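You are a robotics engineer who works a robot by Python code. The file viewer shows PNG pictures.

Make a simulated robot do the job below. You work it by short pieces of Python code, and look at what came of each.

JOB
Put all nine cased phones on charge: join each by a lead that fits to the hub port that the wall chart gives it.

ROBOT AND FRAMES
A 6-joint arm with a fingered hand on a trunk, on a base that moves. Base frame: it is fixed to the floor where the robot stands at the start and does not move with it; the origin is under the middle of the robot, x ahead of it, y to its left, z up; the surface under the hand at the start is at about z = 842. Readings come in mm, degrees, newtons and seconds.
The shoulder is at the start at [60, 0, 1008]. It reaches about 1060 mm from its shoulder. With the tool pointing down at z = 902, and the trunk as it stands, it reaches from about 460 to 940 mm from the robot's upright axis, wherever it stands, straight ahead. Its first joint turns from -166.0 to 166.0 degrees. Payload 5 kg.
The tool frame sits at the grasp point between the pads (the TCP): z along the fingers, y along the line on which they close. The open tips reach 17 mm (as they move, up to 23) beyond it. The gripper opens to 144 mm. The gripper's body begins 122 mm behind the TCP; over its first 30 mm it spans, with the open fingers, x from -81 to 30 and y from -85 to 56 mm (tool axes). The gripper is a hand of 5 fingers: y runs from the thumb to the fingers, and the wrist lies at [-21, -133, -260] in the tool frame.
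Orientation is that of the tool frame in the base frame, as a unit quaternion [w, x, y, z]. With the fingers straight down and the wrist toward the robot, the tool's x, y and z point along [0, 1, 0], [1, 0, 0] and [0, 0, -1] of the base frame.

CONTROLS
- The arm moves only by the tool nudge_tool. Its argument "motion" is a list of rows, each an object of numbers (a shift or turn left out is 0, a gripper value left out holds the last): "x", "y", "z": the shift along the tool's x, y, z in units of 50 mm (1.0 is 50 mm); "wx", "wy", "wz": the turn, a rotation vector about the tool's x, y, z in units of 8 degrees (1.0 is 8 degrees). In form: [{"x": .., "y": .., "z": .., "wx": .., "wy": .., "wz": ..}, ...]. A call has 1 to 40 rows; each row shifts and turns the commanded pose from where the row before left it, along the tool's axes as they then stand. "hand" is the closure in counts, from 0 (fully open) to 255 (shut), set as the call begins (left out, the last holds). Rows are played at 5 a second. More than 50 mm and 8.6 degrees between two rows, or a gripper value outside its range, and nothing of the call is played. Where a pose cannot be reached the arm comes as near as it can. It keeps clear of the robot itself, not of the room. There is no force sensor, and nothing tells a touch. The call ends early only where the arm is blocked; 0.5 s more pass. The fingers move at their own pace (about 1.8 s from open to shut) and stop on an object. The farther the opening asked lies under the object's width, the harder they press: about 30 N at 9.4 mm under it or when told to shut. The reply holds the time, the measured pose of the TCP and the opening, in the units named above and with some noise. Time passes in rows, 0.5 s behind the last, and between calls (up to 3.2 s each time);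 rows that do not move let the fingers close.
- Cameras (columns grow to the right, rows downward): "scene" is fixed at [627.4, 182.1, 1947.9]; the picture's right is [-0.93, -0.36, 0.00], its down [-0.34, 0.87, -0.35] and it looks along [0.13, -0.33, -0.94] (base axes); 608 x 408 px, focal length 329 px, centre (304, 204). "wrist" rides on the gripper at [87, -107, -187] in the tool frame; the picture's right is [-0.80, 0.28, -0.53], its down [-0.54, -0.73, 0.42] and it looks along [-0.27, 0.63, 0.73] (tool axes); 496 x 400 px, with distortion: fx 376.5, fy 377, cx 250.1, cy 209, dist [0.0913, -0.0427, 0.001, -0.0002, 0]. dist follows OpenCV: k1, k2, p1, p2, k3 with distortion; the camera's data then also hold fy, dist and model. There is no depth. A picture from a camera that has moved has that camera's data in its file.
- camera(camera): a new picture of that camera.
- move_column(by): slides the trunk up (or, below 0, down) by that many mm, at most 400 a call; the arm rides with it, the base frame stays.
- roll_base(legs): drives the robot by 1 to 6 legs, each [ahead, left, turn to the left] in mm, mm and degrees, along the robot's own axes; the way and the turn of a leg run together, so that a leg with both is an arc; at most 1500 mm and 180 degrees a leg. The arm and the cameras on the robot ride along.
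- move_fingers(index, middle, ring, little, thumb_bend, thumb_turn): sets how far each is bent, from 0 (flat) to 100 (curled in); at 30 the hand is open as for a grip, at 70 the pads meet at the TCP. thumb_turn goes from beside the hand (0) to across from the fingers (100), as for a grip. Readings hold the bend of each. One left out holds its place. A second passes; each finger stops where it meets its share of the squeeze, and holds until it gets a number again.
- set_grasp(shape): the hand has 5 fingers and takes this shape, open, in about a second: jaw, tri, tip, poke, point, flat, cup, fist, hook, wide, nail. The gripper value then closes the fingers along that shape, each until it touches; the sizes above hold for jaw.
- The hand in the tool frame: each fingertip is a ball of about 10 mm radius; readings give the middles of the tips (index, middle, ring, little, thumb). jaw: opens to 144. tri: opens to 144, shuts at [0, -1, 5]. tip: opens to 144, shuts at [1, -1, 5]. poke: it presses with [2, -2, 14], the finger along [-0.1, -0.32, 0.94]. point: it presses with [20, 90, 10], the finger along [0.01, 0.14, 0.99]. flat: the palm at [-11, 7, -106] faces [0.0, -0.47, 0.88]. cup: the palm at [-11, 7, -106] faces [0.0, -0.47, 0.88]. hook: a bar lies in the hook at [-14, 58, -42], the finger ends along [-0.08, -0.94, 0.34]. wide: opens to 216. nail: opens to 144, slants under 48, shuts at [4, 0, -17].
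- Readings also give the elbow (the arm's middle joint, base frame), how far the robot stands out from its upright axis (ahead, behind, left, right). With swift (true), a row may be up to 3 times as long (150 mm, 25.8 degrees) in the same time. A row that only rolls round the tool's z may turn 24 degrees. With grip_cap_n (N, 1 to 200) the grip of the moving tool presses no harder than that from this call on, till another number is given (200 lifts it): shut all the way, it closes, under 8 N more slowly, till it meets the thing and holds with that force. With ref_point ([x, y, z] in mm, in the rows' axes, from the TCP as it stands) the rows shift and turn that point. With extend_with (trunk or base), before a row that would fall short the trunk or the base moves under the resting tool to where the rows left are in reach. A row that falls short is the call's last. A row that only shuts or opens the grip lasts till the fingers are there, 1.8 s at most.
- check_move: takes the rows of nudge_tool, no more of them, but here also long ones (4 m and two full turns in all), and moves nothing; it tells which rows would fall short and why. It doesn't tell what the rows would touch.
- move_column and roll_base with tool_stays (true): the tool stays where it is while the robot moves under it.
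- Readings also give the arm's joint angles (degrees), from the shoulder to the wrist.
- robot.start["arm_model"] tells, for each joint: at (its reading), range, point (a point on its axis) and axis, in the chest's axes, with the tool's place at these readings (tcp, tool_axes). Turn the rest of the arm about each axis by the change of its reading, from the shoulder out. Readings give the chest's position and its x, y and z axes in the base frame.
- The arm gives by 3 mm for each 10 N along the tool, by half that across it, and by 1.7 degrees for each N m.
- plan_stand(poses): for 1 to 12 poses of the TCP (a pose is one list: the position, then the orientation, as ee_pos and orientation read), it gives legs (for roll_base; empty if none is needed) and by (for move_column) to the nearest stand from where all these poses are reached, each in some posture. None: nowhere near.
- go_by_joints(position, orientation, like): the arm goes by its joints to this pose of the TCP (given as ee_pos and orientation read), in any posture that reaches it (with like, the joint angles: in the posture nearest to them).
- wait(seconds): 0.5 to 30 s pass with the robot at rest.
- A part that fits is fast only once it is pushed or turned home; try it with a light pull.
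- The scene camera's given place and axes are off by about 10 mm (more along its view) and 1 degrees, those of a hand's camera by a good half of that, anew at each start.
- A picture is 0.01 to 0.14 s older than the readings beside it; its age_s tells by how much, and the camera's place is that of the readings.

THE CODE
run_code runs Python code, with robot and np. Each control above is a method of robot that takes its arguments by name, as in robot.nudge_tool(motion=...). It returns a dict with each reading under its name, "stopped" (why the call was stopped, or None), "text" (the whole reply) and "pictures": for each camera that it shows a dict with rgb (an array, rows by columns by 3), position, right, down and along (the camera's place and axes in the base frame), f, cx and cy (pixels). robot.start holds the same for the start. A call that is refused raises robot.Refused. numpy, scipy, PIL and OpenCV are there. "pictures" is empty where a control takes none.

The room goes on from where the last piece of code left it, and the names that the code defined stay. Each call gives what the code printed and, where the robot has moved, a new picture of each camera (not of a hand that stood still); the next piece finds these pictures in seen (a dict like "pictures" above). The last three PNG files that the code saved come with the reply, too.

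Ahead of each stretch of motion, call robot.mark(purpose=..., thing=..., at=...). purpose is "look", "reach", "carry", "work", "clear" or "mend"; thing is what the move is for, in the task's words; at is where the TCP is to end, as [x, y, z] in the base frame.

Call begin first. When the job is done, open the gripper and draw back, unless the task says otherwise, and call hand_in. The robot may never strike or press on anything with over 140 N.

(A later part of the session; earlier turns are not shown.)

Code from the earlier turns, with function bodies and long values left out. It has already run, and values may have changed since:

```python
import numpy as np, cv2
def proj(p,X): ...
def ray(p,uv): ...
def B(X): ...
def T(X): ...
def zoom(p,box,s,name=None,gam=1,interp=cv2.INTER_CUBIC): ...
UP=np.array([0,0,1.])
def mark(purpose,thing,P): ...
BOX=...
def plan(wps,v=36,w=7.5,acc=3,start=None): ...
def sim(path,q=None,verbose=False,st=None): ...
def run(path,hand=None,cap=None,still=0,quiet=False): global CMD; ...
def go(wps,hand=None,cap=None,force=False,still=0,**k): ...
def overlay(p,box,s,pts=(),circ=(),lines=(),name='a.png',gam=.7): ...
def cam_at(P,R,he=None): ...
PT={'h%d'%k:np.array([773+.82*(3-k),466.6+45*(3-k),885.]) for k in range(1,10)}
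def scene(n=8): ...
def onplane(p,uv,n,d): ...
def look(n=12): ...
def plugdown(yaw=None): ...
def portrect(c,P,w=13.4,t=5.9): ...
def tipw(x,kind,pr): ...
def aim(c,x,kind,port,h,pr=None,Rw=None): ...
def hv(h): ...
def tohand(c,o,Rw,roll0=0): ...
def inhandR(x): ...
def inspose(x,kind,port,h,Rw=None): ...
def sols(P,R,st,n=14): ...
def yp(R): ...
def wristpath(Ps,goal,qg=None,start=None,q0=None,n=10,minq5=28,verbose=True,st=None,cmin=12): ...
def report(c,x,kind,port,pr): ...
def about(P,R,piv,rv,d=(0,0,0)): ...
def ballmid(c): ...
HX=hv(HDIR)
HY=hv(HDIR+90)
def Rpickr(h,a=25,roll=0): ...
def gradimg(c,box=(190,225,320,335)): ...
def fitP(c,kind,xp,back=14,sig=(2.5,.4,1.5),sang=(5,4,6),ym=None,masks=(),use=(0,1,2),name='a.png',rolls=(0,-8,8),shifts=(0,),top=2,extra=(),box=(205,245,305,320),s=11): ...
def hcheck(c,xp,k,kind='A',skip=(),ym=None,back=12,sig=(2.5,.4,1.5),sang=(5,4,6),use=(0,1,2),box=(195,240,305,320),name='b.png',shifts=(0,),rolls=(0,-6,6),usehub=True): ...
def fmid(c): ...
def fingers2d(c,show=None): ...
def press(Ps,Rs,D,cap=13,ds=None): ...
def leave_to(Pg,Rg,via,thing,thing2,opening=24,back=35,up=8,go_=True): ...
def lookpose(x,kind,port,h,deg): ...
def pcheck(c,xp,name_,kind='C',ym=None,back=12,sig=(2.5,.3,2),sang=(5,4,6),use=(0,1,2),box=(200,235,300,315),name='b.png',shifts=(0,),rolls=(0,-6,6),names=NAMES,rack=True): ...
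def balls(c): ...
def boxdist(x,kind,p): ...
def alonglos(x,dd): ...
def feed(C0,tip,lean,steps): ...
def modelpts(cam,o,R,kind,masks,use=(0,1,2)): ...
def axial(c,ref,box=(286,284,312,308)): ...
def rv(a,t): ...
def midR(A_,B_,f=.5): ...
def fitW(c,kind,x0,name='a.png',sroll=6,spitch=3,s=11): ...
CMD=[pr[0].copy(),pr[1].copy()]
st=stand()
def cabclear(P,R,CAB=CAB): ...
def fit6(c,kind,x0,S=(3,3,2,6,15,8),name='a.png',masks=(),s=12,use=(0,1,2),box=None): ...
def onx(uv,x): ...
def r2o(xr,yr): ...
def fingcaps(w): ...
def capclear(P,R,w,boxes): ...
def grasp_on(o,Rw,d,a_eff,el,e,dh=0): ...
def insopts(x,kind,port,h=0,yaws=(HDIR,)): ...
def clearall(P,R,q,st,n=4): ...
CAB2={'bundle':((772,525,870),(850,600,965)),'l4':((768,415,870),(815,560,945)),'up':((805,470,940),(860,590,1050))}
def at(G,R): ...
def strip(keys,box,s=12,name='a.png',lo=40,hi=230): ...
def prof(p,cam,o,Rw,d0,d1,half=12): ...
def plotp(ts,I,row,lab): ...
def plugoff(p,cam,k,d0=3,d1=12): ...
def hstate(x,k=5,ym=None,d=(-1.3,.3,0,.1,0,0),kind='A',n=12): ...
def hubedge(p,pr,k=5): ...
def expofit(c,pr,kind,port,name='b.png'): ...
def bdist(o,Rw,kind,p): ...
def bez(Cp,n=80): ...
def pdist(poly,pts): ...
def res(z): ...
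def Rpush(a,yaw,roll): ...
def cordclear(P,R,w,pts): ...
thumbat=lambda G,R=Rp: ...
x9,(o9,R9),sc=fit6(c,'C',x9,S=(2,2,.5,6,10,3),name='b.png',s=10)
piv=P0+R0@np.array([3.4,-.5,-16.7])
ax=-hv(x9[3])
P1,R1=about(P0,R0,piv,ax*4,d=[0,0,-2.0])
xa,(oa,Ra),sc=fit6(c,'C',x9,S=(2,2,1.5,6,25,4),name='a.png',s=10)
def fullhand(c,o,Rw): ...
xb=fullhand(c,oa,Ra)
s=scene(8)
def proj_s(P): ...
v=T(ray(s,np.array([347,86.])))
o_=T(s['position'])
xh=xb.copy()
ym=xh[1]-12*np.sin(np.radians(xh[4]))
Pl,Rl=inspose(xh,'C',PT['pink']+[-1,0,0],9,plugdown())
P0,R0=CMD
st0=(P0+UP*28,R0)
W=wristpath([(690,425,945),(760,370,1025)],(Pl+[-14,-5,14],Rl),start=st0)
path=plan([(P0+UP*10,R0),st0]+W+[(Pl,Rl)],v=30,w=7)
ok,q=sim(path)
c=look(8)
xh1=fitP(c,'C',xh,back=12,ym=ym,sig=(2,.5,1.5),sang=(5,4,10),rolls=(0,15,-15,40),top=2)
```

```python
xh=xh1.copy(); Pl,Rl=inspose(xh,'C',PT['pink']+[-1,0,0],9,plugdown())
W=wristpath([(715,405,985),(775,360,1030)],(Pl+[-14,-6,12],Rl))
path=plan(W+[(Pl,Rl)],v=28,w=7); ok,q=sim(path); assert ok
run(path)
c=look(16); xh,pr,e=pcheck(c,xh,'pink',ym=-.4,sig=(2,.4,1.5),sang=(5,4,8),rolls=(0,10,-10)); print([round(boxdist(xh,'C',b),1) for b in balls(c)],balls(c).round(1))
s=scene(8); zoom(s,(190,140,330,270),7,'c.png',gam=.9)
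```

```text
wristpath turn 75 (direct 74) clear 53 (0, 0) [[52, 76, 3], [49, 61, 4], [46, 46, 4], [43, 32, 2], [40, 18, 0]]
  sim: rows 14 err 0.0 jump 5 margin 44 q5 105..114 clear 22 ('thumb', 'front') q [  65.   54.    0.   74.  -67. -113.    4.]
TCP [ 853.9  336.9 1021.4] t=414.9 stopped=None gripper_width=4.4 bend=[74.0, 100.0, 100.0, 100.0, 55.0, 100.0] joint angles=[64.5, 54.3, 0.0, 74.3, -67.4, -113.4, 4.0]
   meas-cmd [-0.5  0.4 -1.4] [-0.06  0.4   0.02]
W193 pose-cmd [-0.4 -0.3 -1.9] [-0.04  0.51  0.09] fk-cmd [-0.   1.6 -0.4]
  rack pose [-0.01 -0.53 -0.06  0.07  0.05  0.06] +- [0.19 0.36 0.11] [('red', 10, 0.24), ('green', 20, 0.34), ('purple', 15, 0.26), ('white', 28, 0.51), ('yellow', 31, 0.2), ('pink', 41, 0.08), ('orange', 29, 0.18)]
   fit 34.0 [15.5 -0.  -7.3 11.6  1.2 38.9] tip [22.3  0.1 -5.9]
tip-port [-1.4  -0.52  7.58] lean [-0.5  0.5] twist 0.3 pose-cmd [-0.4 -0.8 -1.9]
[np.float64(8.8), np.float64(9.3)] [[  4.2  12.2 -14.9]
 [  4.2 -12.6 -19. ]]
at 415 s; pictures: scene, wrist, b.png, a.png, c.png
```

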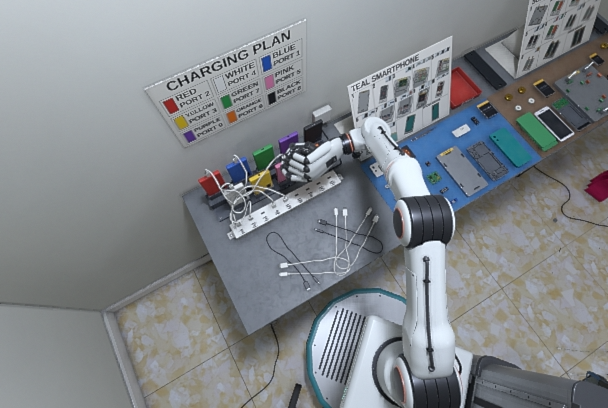

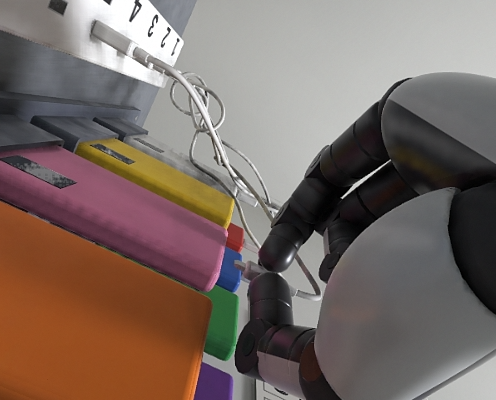

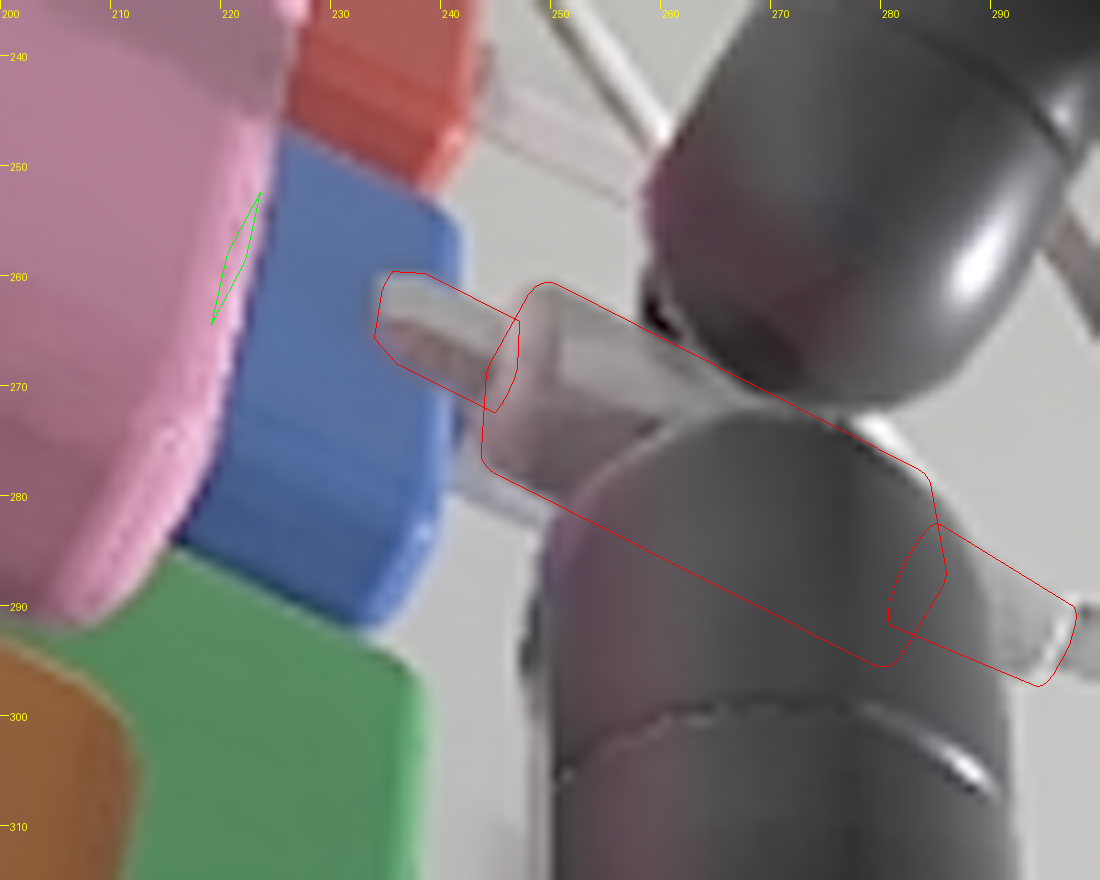

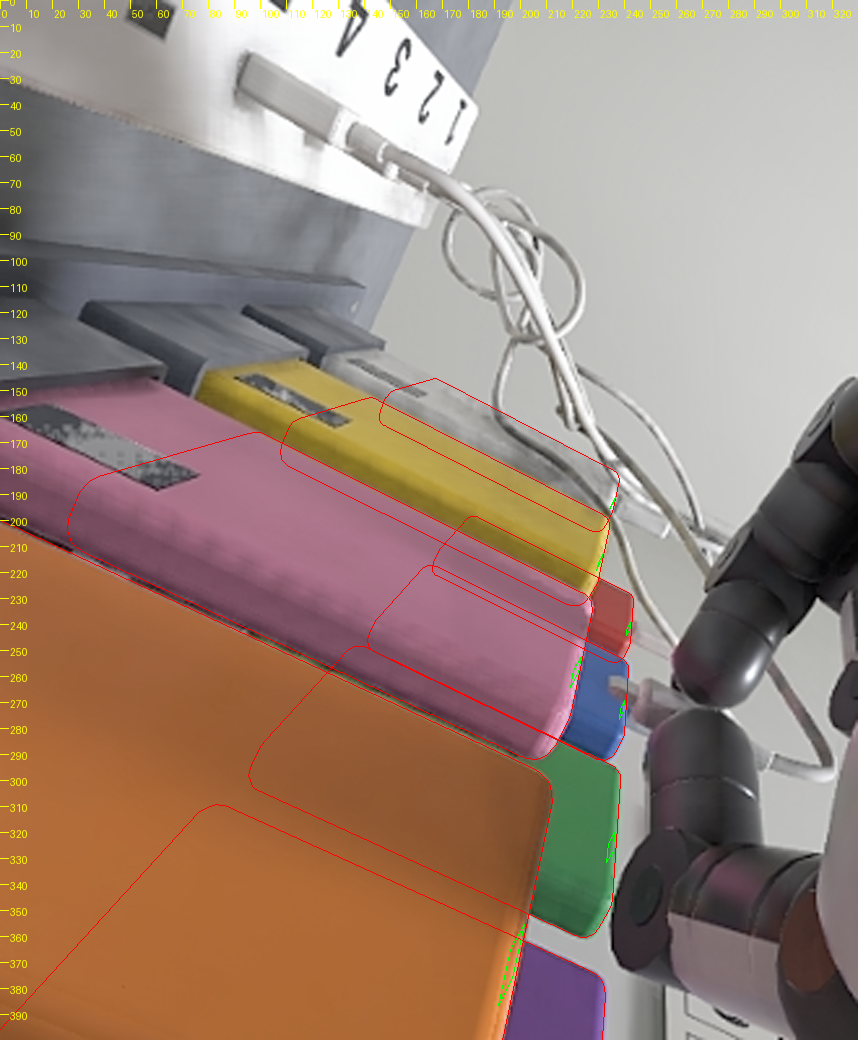

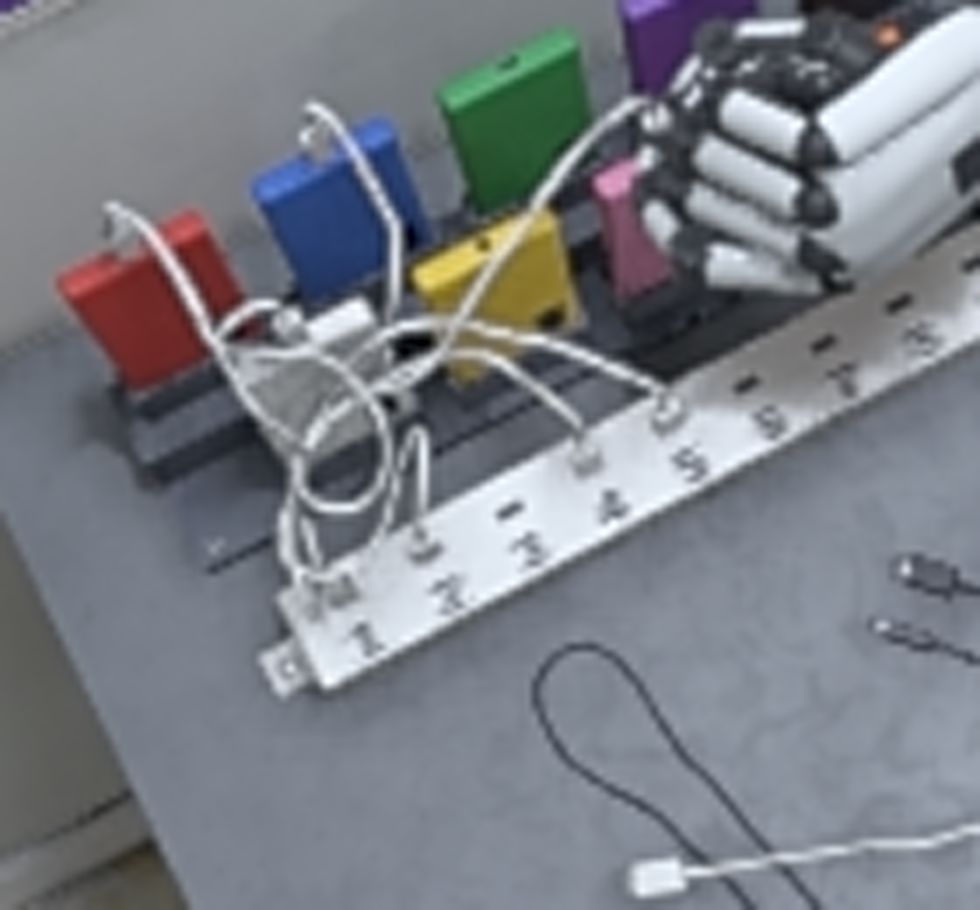

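```python
Pa,Ra=aim(c,xh,'C',PT['pink'],1.0,pr,plugdown()); print(Pa-CMD[0])
mark('work','lead 3 phone plug into the pink phone',Pa-UP*5); go([(Pa,Ra)],v=5,w=3)
c=look(16); xh,pr,e=pcheck(c,xh,'pink',ym=-.25,sig=(1.5,.3,1),sang=(4,3,5),rolls=(0,6,-6),rack=False); print([round(boxdist(xh,'C',b),1) for b in balls(c)])
```

```text
[ 1.26  0.66 -6.57]
  sim: rows 4 err 0.0 jump 1 margin 51 q5 112..113 clear 16 ('thumb', 'front') q [  64.   55.    0.   75.  -68. -112.    2.]
TCP [ 856.   337.4 1016.6] t=415.9 stopped=None gripper_width=3.9 bend=[74.0, 100.0, 100.0, 100.0, 55.0, 100.0] joint angles=[64.5, 54.5, 0.0, 74.8, -67.8, -112.2, 1.9]
   meas-cmd [0.4 0.3 0.4] [ 0.1   0.18 -0.11]
W194 pose-cmd [ 0.5 -0.3 -0.2] [-0.    0.28 -0.08] fk-cmd [0.1 0.3 0.6]
  rack pose [-0.08 -0.5  -0.24  0.05  0.02  0.05] +- [0.2  0.45 0.13] [('red', 11, 0.49), ('green', 3, 0.28), ('purple', 9, 0.27), ('white', 28, 0.15), ('yellow', 31, 0.16), ('pink', 41, 0.07), ('orange', 29, 0.27)]
   fit 35.7 [15.8 -0.2 -6.8 12.7  0.8 38.5] tip [22.5 -0.1 -5.3]
tip-port [1.4  0.22 2.07] lean [1.4 0.3] twist 0.2 pose-cmd [ 0.4 -0.8 -0.5]
[np.float64(8.8), np.float64(8.3)]
at 416 s; pictures: scene, wrist, b.png
```

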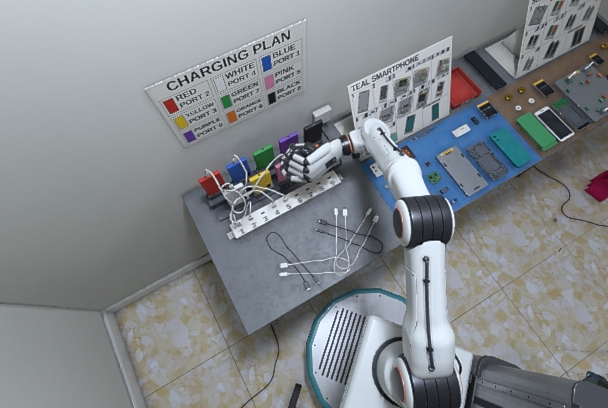

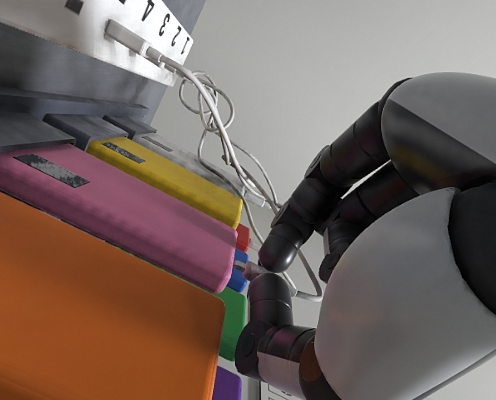

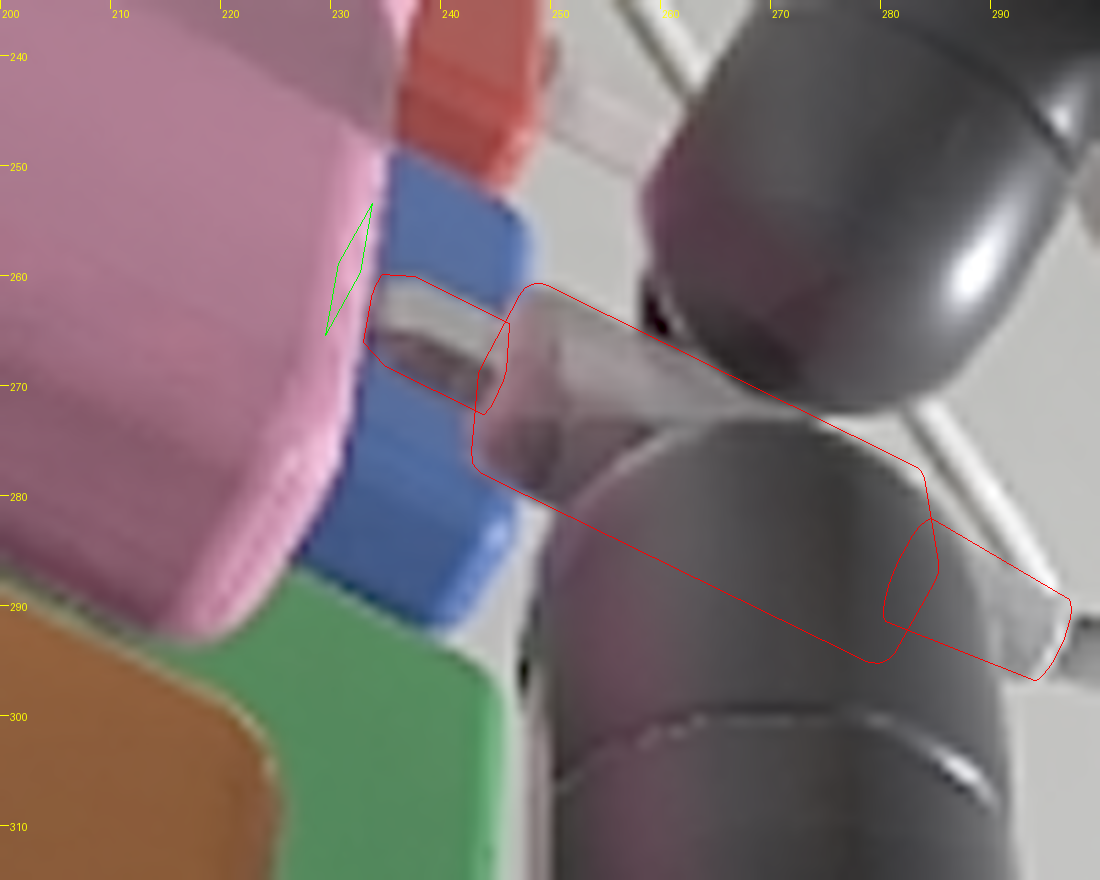

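```python
P0,R0=CMD; run([(P0+[-1.2,0,-.6],R0),(P0+[-1.4,0,-1.3],R0)],still=1)
c=look(16); xh,pr,e=pcheck(c,xh,'pink',ym=-.25,sig=(1.5,.3,1),sang=(4,3,5),rolls=(0,6,-6),rack=False); print([round(boxdist(xh,'C',b),1) for b in balls(c)])
```

```text
TCP [ 853.8  336.5 1013.9] t=416.7 stopped=None gripper_width=4.5 bend=[74.0, 100.0, 100.0, 100.0, 55.0, 100.0] joint angles=[64.5, 54.4, 0.0, 75.1, -68.0, -112.1, 1.7]
   meas-cmd [-0.4 -0.7 -1. ] [-0.    0.3  -0.11]
W195 pose-cmd [-0.4 -1.3 -0.2] [-0.02  0.34 -0.12] fk-cmd [0.1 0.8 0.6]
  rack pose [ 1.    2.02 -0.09  0.08  0.03  0.02] +- [0.26 0.57 0.13] [('red', 9, 0.11), ('purple', 8, 1.49), ('white', 28, 0.41), ('yellow', 33, 0.15), ('pink', 96, 0.49), ('orange', 27, 0.25)]
   fit 34.8 [15.4  0.  -6.7 12.3  1.1 35. ] tip [22.2  0.1 -5.3]
tip-port [0.16 2.   1.28] lean [0.8 0.4] twist 3.7 pose-cmd [ 0.6  0.7 -0.3]
[np.float64(7.9), np.float64(9.7)]
at 417 s; pictures: scene, wrist, b.png
```

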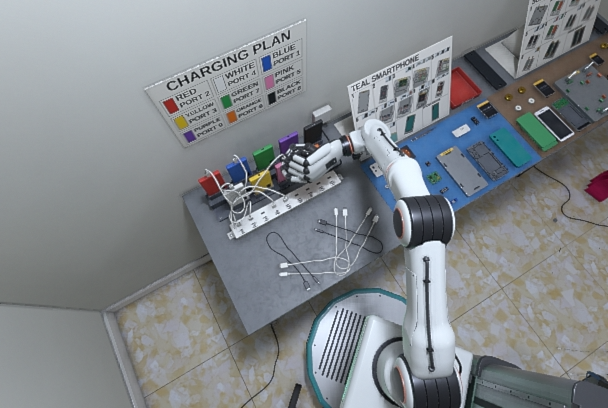

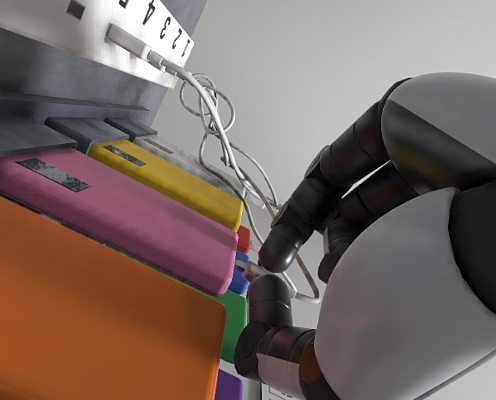

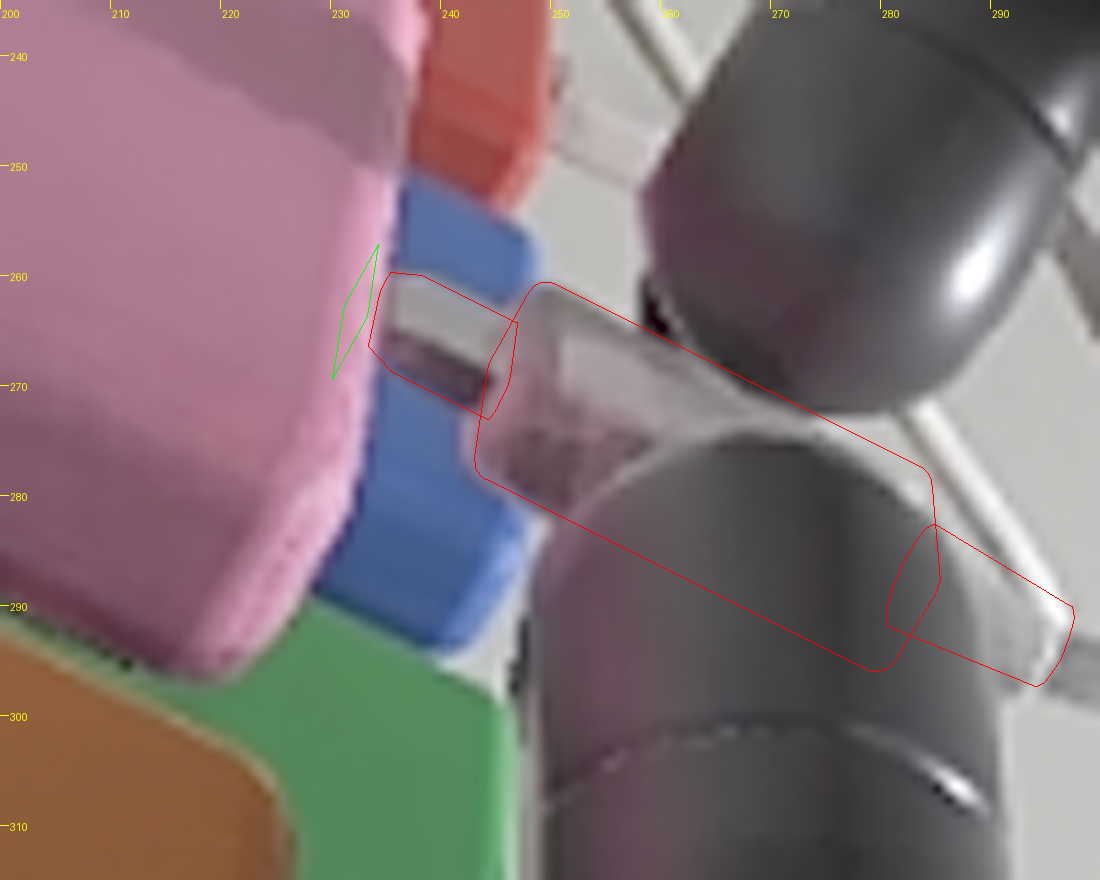

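```python
P0,R0=CMD; run([(P0+[.35,.4,-1.0],R0),(P0+[.4,.5,-2.4],R0),(P0+[.4,.5,-3.8],R0),(P0+[.4,.5,-5],R0)],still=1)
NR=['red','blue','green','white','yellow','orange']
c=look(16); xh1,pr,e=pcheck(c,xh,'pink',ym=-.25,sig=(1.5,.3,1),sang=(4,3,5),rolls=(0,6,-6),rack=False,names=NR); print([round(boxdist(xh1,'C',b),1) for b in balls(c)])
```

```text
TCP [ 854.8  336.9 1009.3] t=418.1 stopped=None gripper_width=4.6 bend=[74.0, 100.0, 100.0, 100.0, 55.0, 100.0] joint angles=[64.5, 55.0, 0.0, 74.8, -68.0, -111.9, 1.3]
   meas-cmd [ 0.2 -0.8 -0.6] [-0.03  0.08 -0.09]
W196 pose-cmd [ 0.4 -1.3 -0.1] [-0.07  0.14 -0.11] fk-cmd [ 0.8 -0.2  0.8]
  rack pose [ 0.21 -0.26  0.24  0.04  0.    0.03] +- [0.3  0.7  0.18] [('red', 6, 0.23), ('white', 27, 1.19), ('yellow', 31, 0.2), ('orange', 15, 0.12)]
   fit 25.8 [16.4 -0.6 -6.9 13.9 -2.3 37.4] tip [23.1 -0.9 -5.3]
tip-port [ 1.03 -0.78 -4.16] lean [ 4.3 -1.5] twist 1.1 pose-cmd [ 0.6 -1.6  0.2]
[np.float64(8.1), np.float64(8.5)]
at 418 s; pictures: scene, wrist, b.png
```

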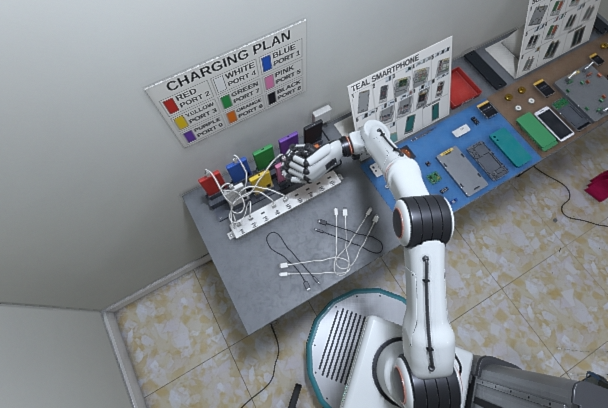

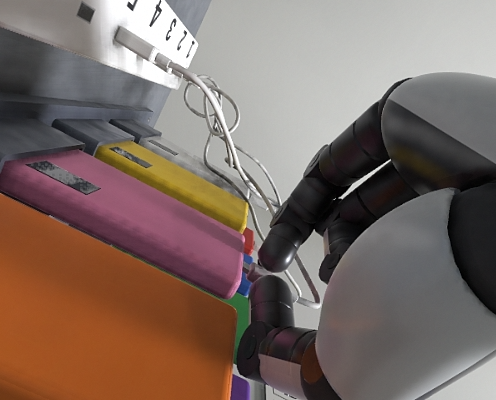

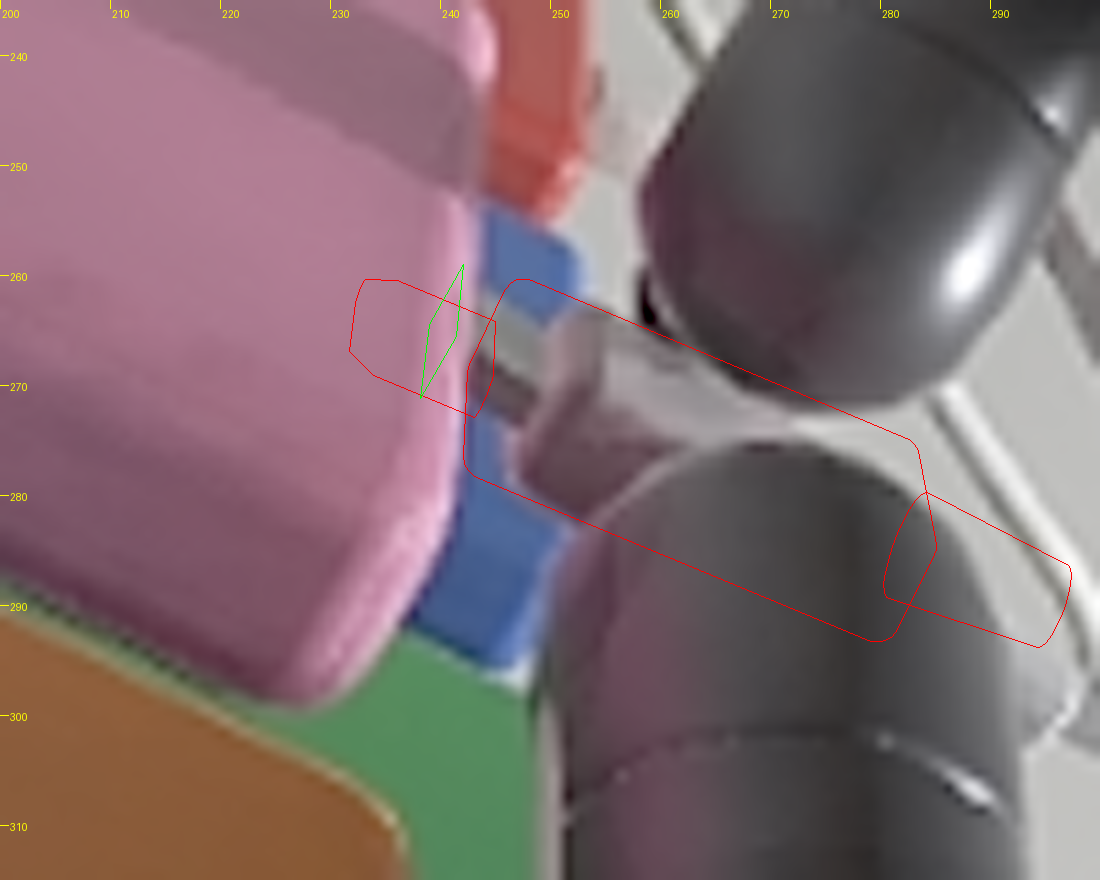

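```python
cam=cam_at(*pr); port=PT['pink']; m=[proj(cam,B(np.array([port+HX*a*7+HY*b*30+UP*z for a in(-1,1) for b in(-1,1) for z in(-12,.4)])))]
for seedx in ([13,.3,-6.5,10,6,36],[13.2,0,-6,6,4,36]):
    x_=fitP(c,'C',seedx,back=10,ym=-.6,sig=(1.5,.5,1.5),sang=(6,5,6),masks=m,rolls=(0,8,-8),top=1,name='a.png' if seedx[3]==10 else 'b.png',extra=[portrect(cam,port,9.6,3.7)]); report(c,x_,'C',port,pr); print([round(boxdist(x_,'C',b),1) for b in balls(c)],balls(c).round(1))
```

```text
fit 23.6 [13.   0.3 -7.2 10.2  2.9 35.9] tip [19.8  0.7 -6. ]
tip-port [-0.04  0.47 -0.77] lean [-1.8  0.4] twist 2.6 pose-cmd [ 0.6 -1.6  0.2]
[np.float64(8.9), np.float64(9.1)] [[  4.5  12.1 -14.9]
 [  2.6 -12.8 -17.7]]
   fit 20.8 [12.8  0.4 -7.3  6.6  4.4 34.6] tip [19.6  1.  -6.5]
tip-port [-0.53  0.44 -0.5 ] lean [-5.5 -0.6] twist 3.8 pose-cmd [ 0.6 -1.6  0.2]
[np.float64(9.3), np.float64(9.3)] [[  4.5  12.1 -14.9]
 [  2.6 -12.8 -17.7]]
at 418 s; pictures: a.png, b.png
```

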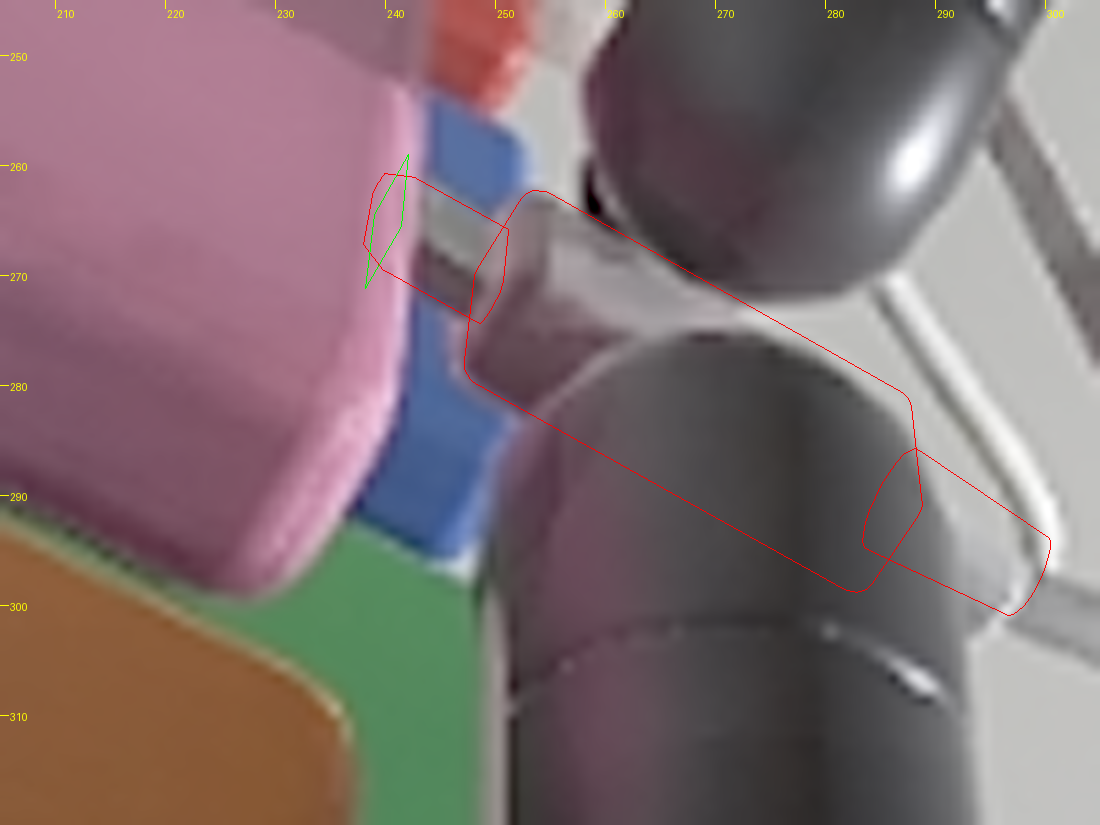

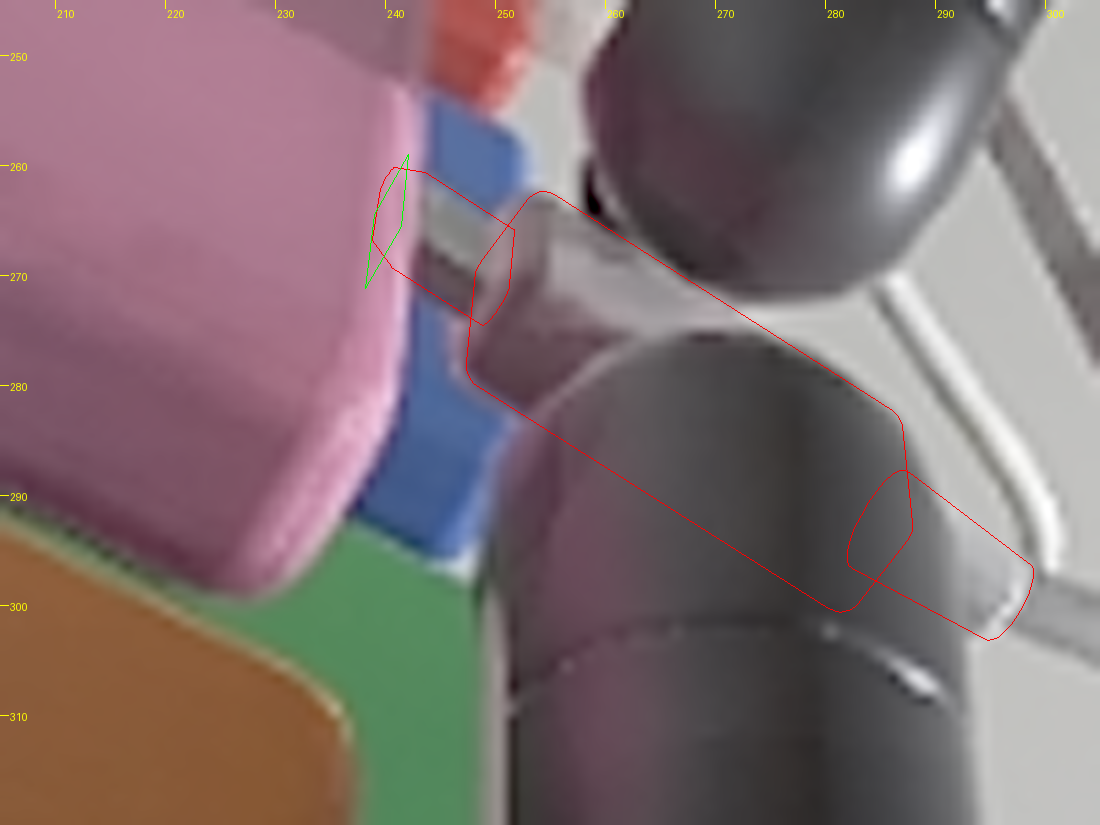

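```python
xh2=x_.copy(); P0,R0=CMD; tip=tipw(xh2,'C',c['cmd'])
run([(P0+UP*1.2,R0)]+feed((P0,R0),tip,(-5.0,-.6),[(-1.8,.35,.2,0),(-1.8,.7,.4,0),(-1.7,1,.6,0)]),cap=13,still=1)
c=look(16); xh3,pr,e=pcheck(c,xh2,'pink',ym=-.5,sig=(1.5,.4,1),sang=(4,3,4),rolls=(0,6,-6),shifts=(0,1.2),rack=False,names=NR); print([round(boxdist(xh3,'C',b),1) for b in balls(c)],balls(c).round(1))
```

```text
TCP [ 852.4  337.9 1011.4] t=419.9 stopped=None gripper_width=4.9 bend=[74.0, 100.0, 100.0, 100.0, 54.0, 100.0] joint angles=[64.7, 55.1, 0.0, 76.5, -65.9, -112.6, -4.4]
   meas-cmd [-1.2  0.5 -0.9] [ 0.13  0.51 -0.22]
W197 pose-cmd [-0.4  0.4 -0.6] [ 0.11  0.5  -0.19] fk-cmd [0.2 1.9 0.5]
  rack pose [ 0.69 -0.34 -0.02  0.01  0.    0.02] +- [0.29 0.71 0.23] [('red', 3, 0.12), ('white', 29, 0.16), ('yellow', 33, 0.19), ('orange', 11, 0.32)]
   fit 28.2 [12.8  0.3 -6.6  7.   4.9 33. ] tip [19.6  0.9 -5.8]
tip-port [0.28 2.53 0.35] lean [-0.8  0.8] twist 5.4 pose-cmd [ 0.3  0.1 -0.6]
[np.float64(10.1), np.float64(10.3)] [[  4.6  11.3 -15.9]
 [  3.2 -13.6 -17.9]]
at 420 s; pictures: scene, wrist, b.png
```

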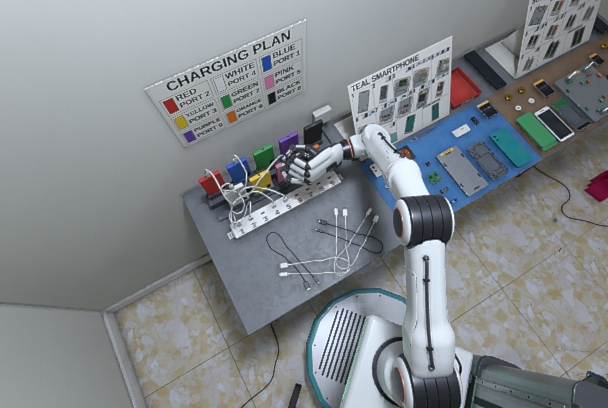

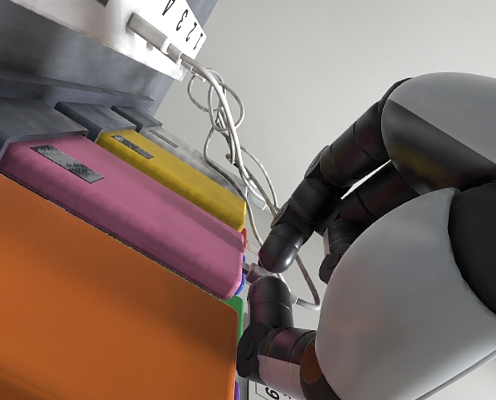

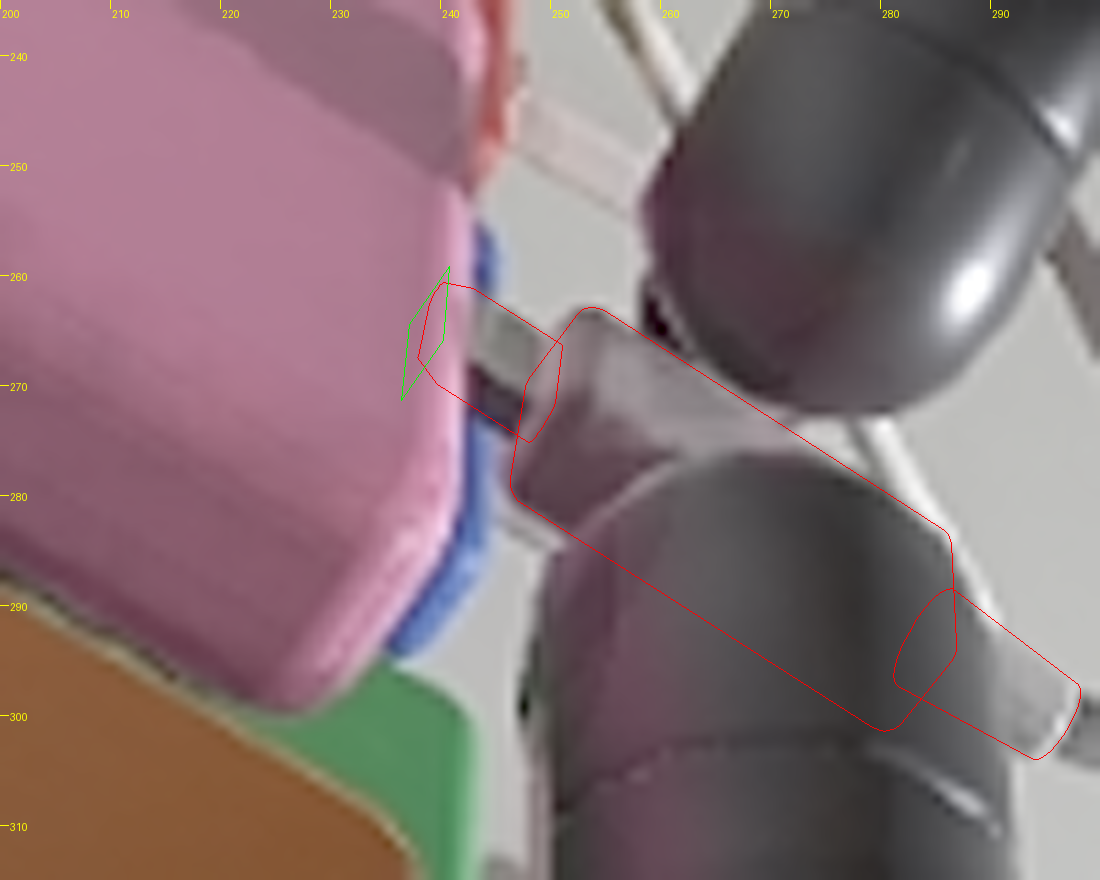

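```python
P0,R0=CMD; tip=tipw(xh3,'C',c['cmd'])
run([about(P0,R0,tip,[0,0,-1.5],d=[0,-.7,.2]),about(P0,R0,tip,[0,0,-3],d=[0,-1.2,.1])],still=1)
xs=xh3.copy(); xs=alonglos(xs,-.8)
c=look(20); xh4,pr,e=pcheck(c,xs,'pink',ym=-1.0,sig=(1,.25,.6),sang=(3,3,3),rolls=(0,6,-6),rack=True,names=['red','blue','green','white','yellow','pink','orange']); print([round(boxdist(xh4,'C',b),1) for b in balls(c)],balls(c).round(1))
```

```text
TCP [ 853.6  335.4 1012.4] t=420.8 stopped=None gripper_width=4.9 bend=[74.0, 100.0, 100.0, 100.0, 54.0, 100.0] joint angles=[64.8, 53.2, 0.0, 80.1, -65.9, -109.1, -7.9]
   meas-cmd [-0.3 -0.5 -0. ] [-0.13  0.18 -0.04]
W198 pose-cmd [-0.3 -0.3 -0.4] [-0.13  0.18 -0.07] fk-cmd [0.7 1.4 0.7]
  rack pose [ 0.61 -0.02 -0.47  0.04 -0.02  0.1 ] +- [0.23 0.5  0.15] [('red', 10, 0.22), ('white', 28, 2.2), ('yellow', 33, 0.11), ('pink', 92, 0.36), ('orange', 77, 0.21)]
   fit 24.2 [13.3  0.2 -7.3  5.2  6.1 32.3] tip [20.1  0.9 -6.7]
tip-port [-0.37  0.24 -0.18] lean [-2.7  0.6] twist 3.0 pose-cmd [ 0.3 -0.4 -0.8]
[np.float64(9.9), np.float64(10.2)] [[  4.6  11.4 -15.9]
 [  3.6 -13.9 -18.1]]
at 421 s; pictures: scene, wrist, b.png, a.png
```

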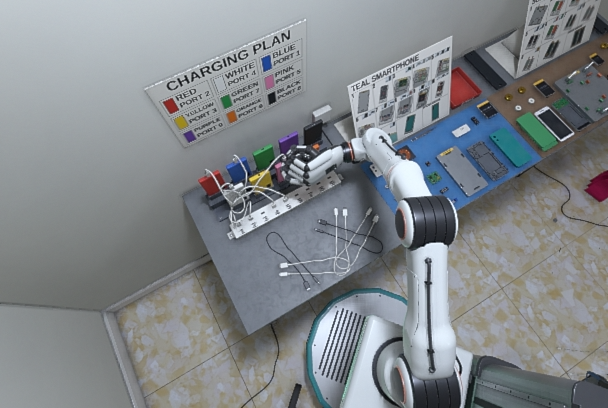

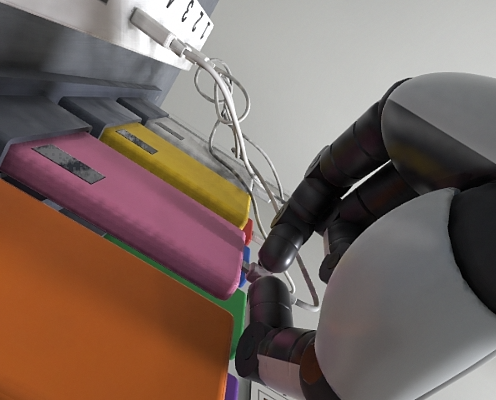

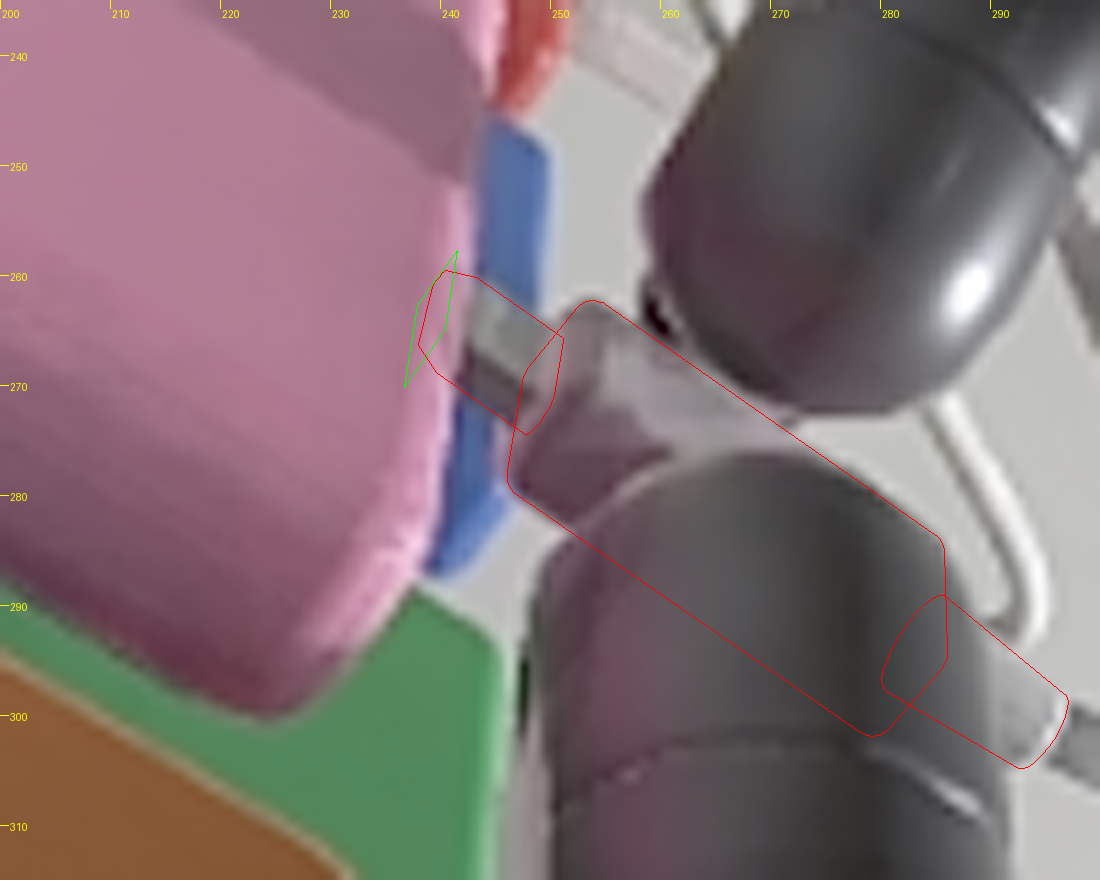

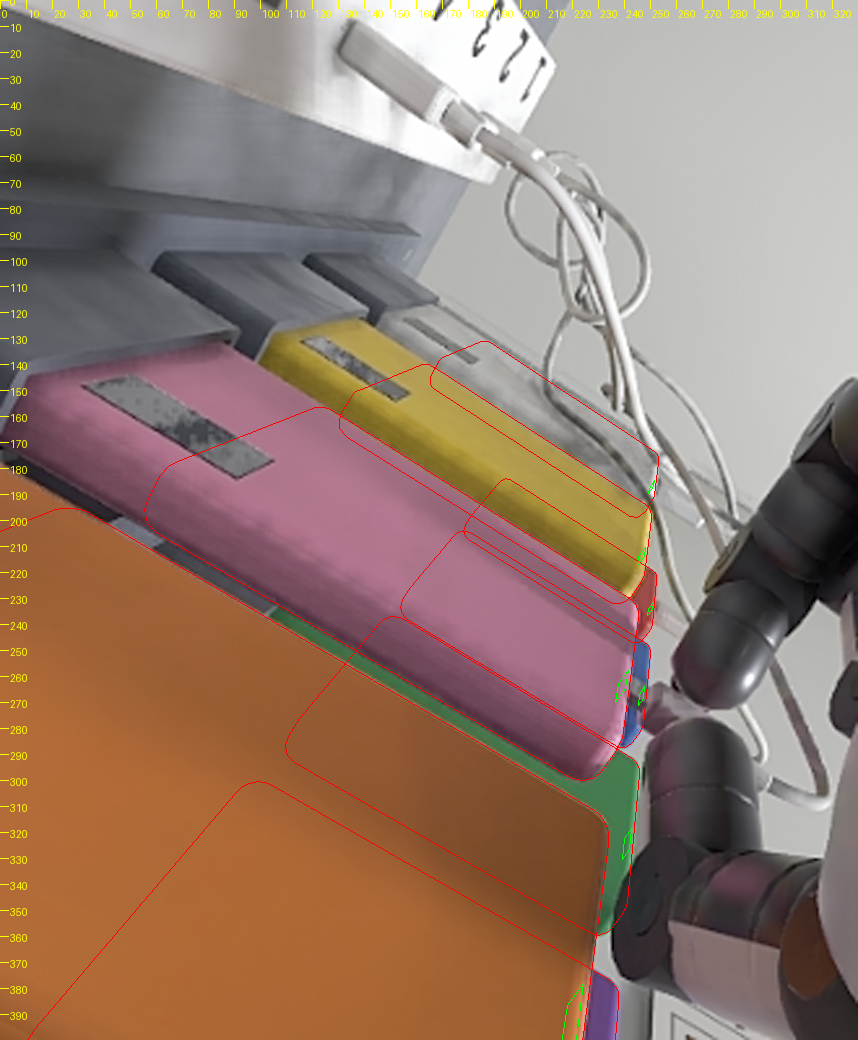

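```python
P0,R0=CMD; tip=tipw(xh4,'C',c['cmd'])
run(feed((P0,R0),tip,(-3.0,.3),[(.2,.4,.4,-.1),(1.2,.8,.6,-.2),(2.2,1,.6,-.1),(3.0,1,.5,0)]),cap=14,still=1)
NR2=['red','blue','green','yellow','pink','orange']
c=look(20); xh5,pr,e=pcheck(c,xh4,'pink',ym=-1.0,sig=(1.5,.25,.6),sang=(3,3,3),rolls=(0,6,-6),shifts=(0,-1.5),rack=False,names=NR2); print([round(boxdist(xh5,'C',b),1) for b in balls(c)],balls(c).round(1))
```

```text
TCP [ 852.8  336.2 1011.2] t=422.0 stopped=None gripper_width=4.6 bend=[74.0, 100.0, 100.0, 100.0, 55.0, 100.0] joint angles=[65.0, 53.5, 0.0, 80.7, -65.2, -109.3, -11.4]
   meas-cmd [-0.6  0.1  1.5] [ 0.03  0.36 -0.01]
W199 pose-cmd [ 0.  -0.3  0.4] [-0.08  0.37 -0.04] fk-cmd [0.5 0.4 2.3]
  rack pose [ 0.29 -0.42  0.59  0.02 -0.01  0.08] +- [0.23 0.52 0.19] [('red', 3, 0.3), ('yellow', 34, 0.15), ('pink', 90, 0.55), ('orange', 74, 0.23)]
   fit 24.0 [12.9  0.2 -7.8  4.1  5.2 31.3] tip [19.7  0.8 -7.3]
tip-port [-0.41 -0.47 -0.9 ] lean [-0.3 -1. ] twist 4.0 pose-cmd [ 0.3 -0.7  1. ]
[np.float64(9.6), np.float64(9.7)] [[  4.6  11.6 -15.9]
 [  3.5 -13.4 -18.1]]
at 422 s; pictures: scene, wrist, b.png
```

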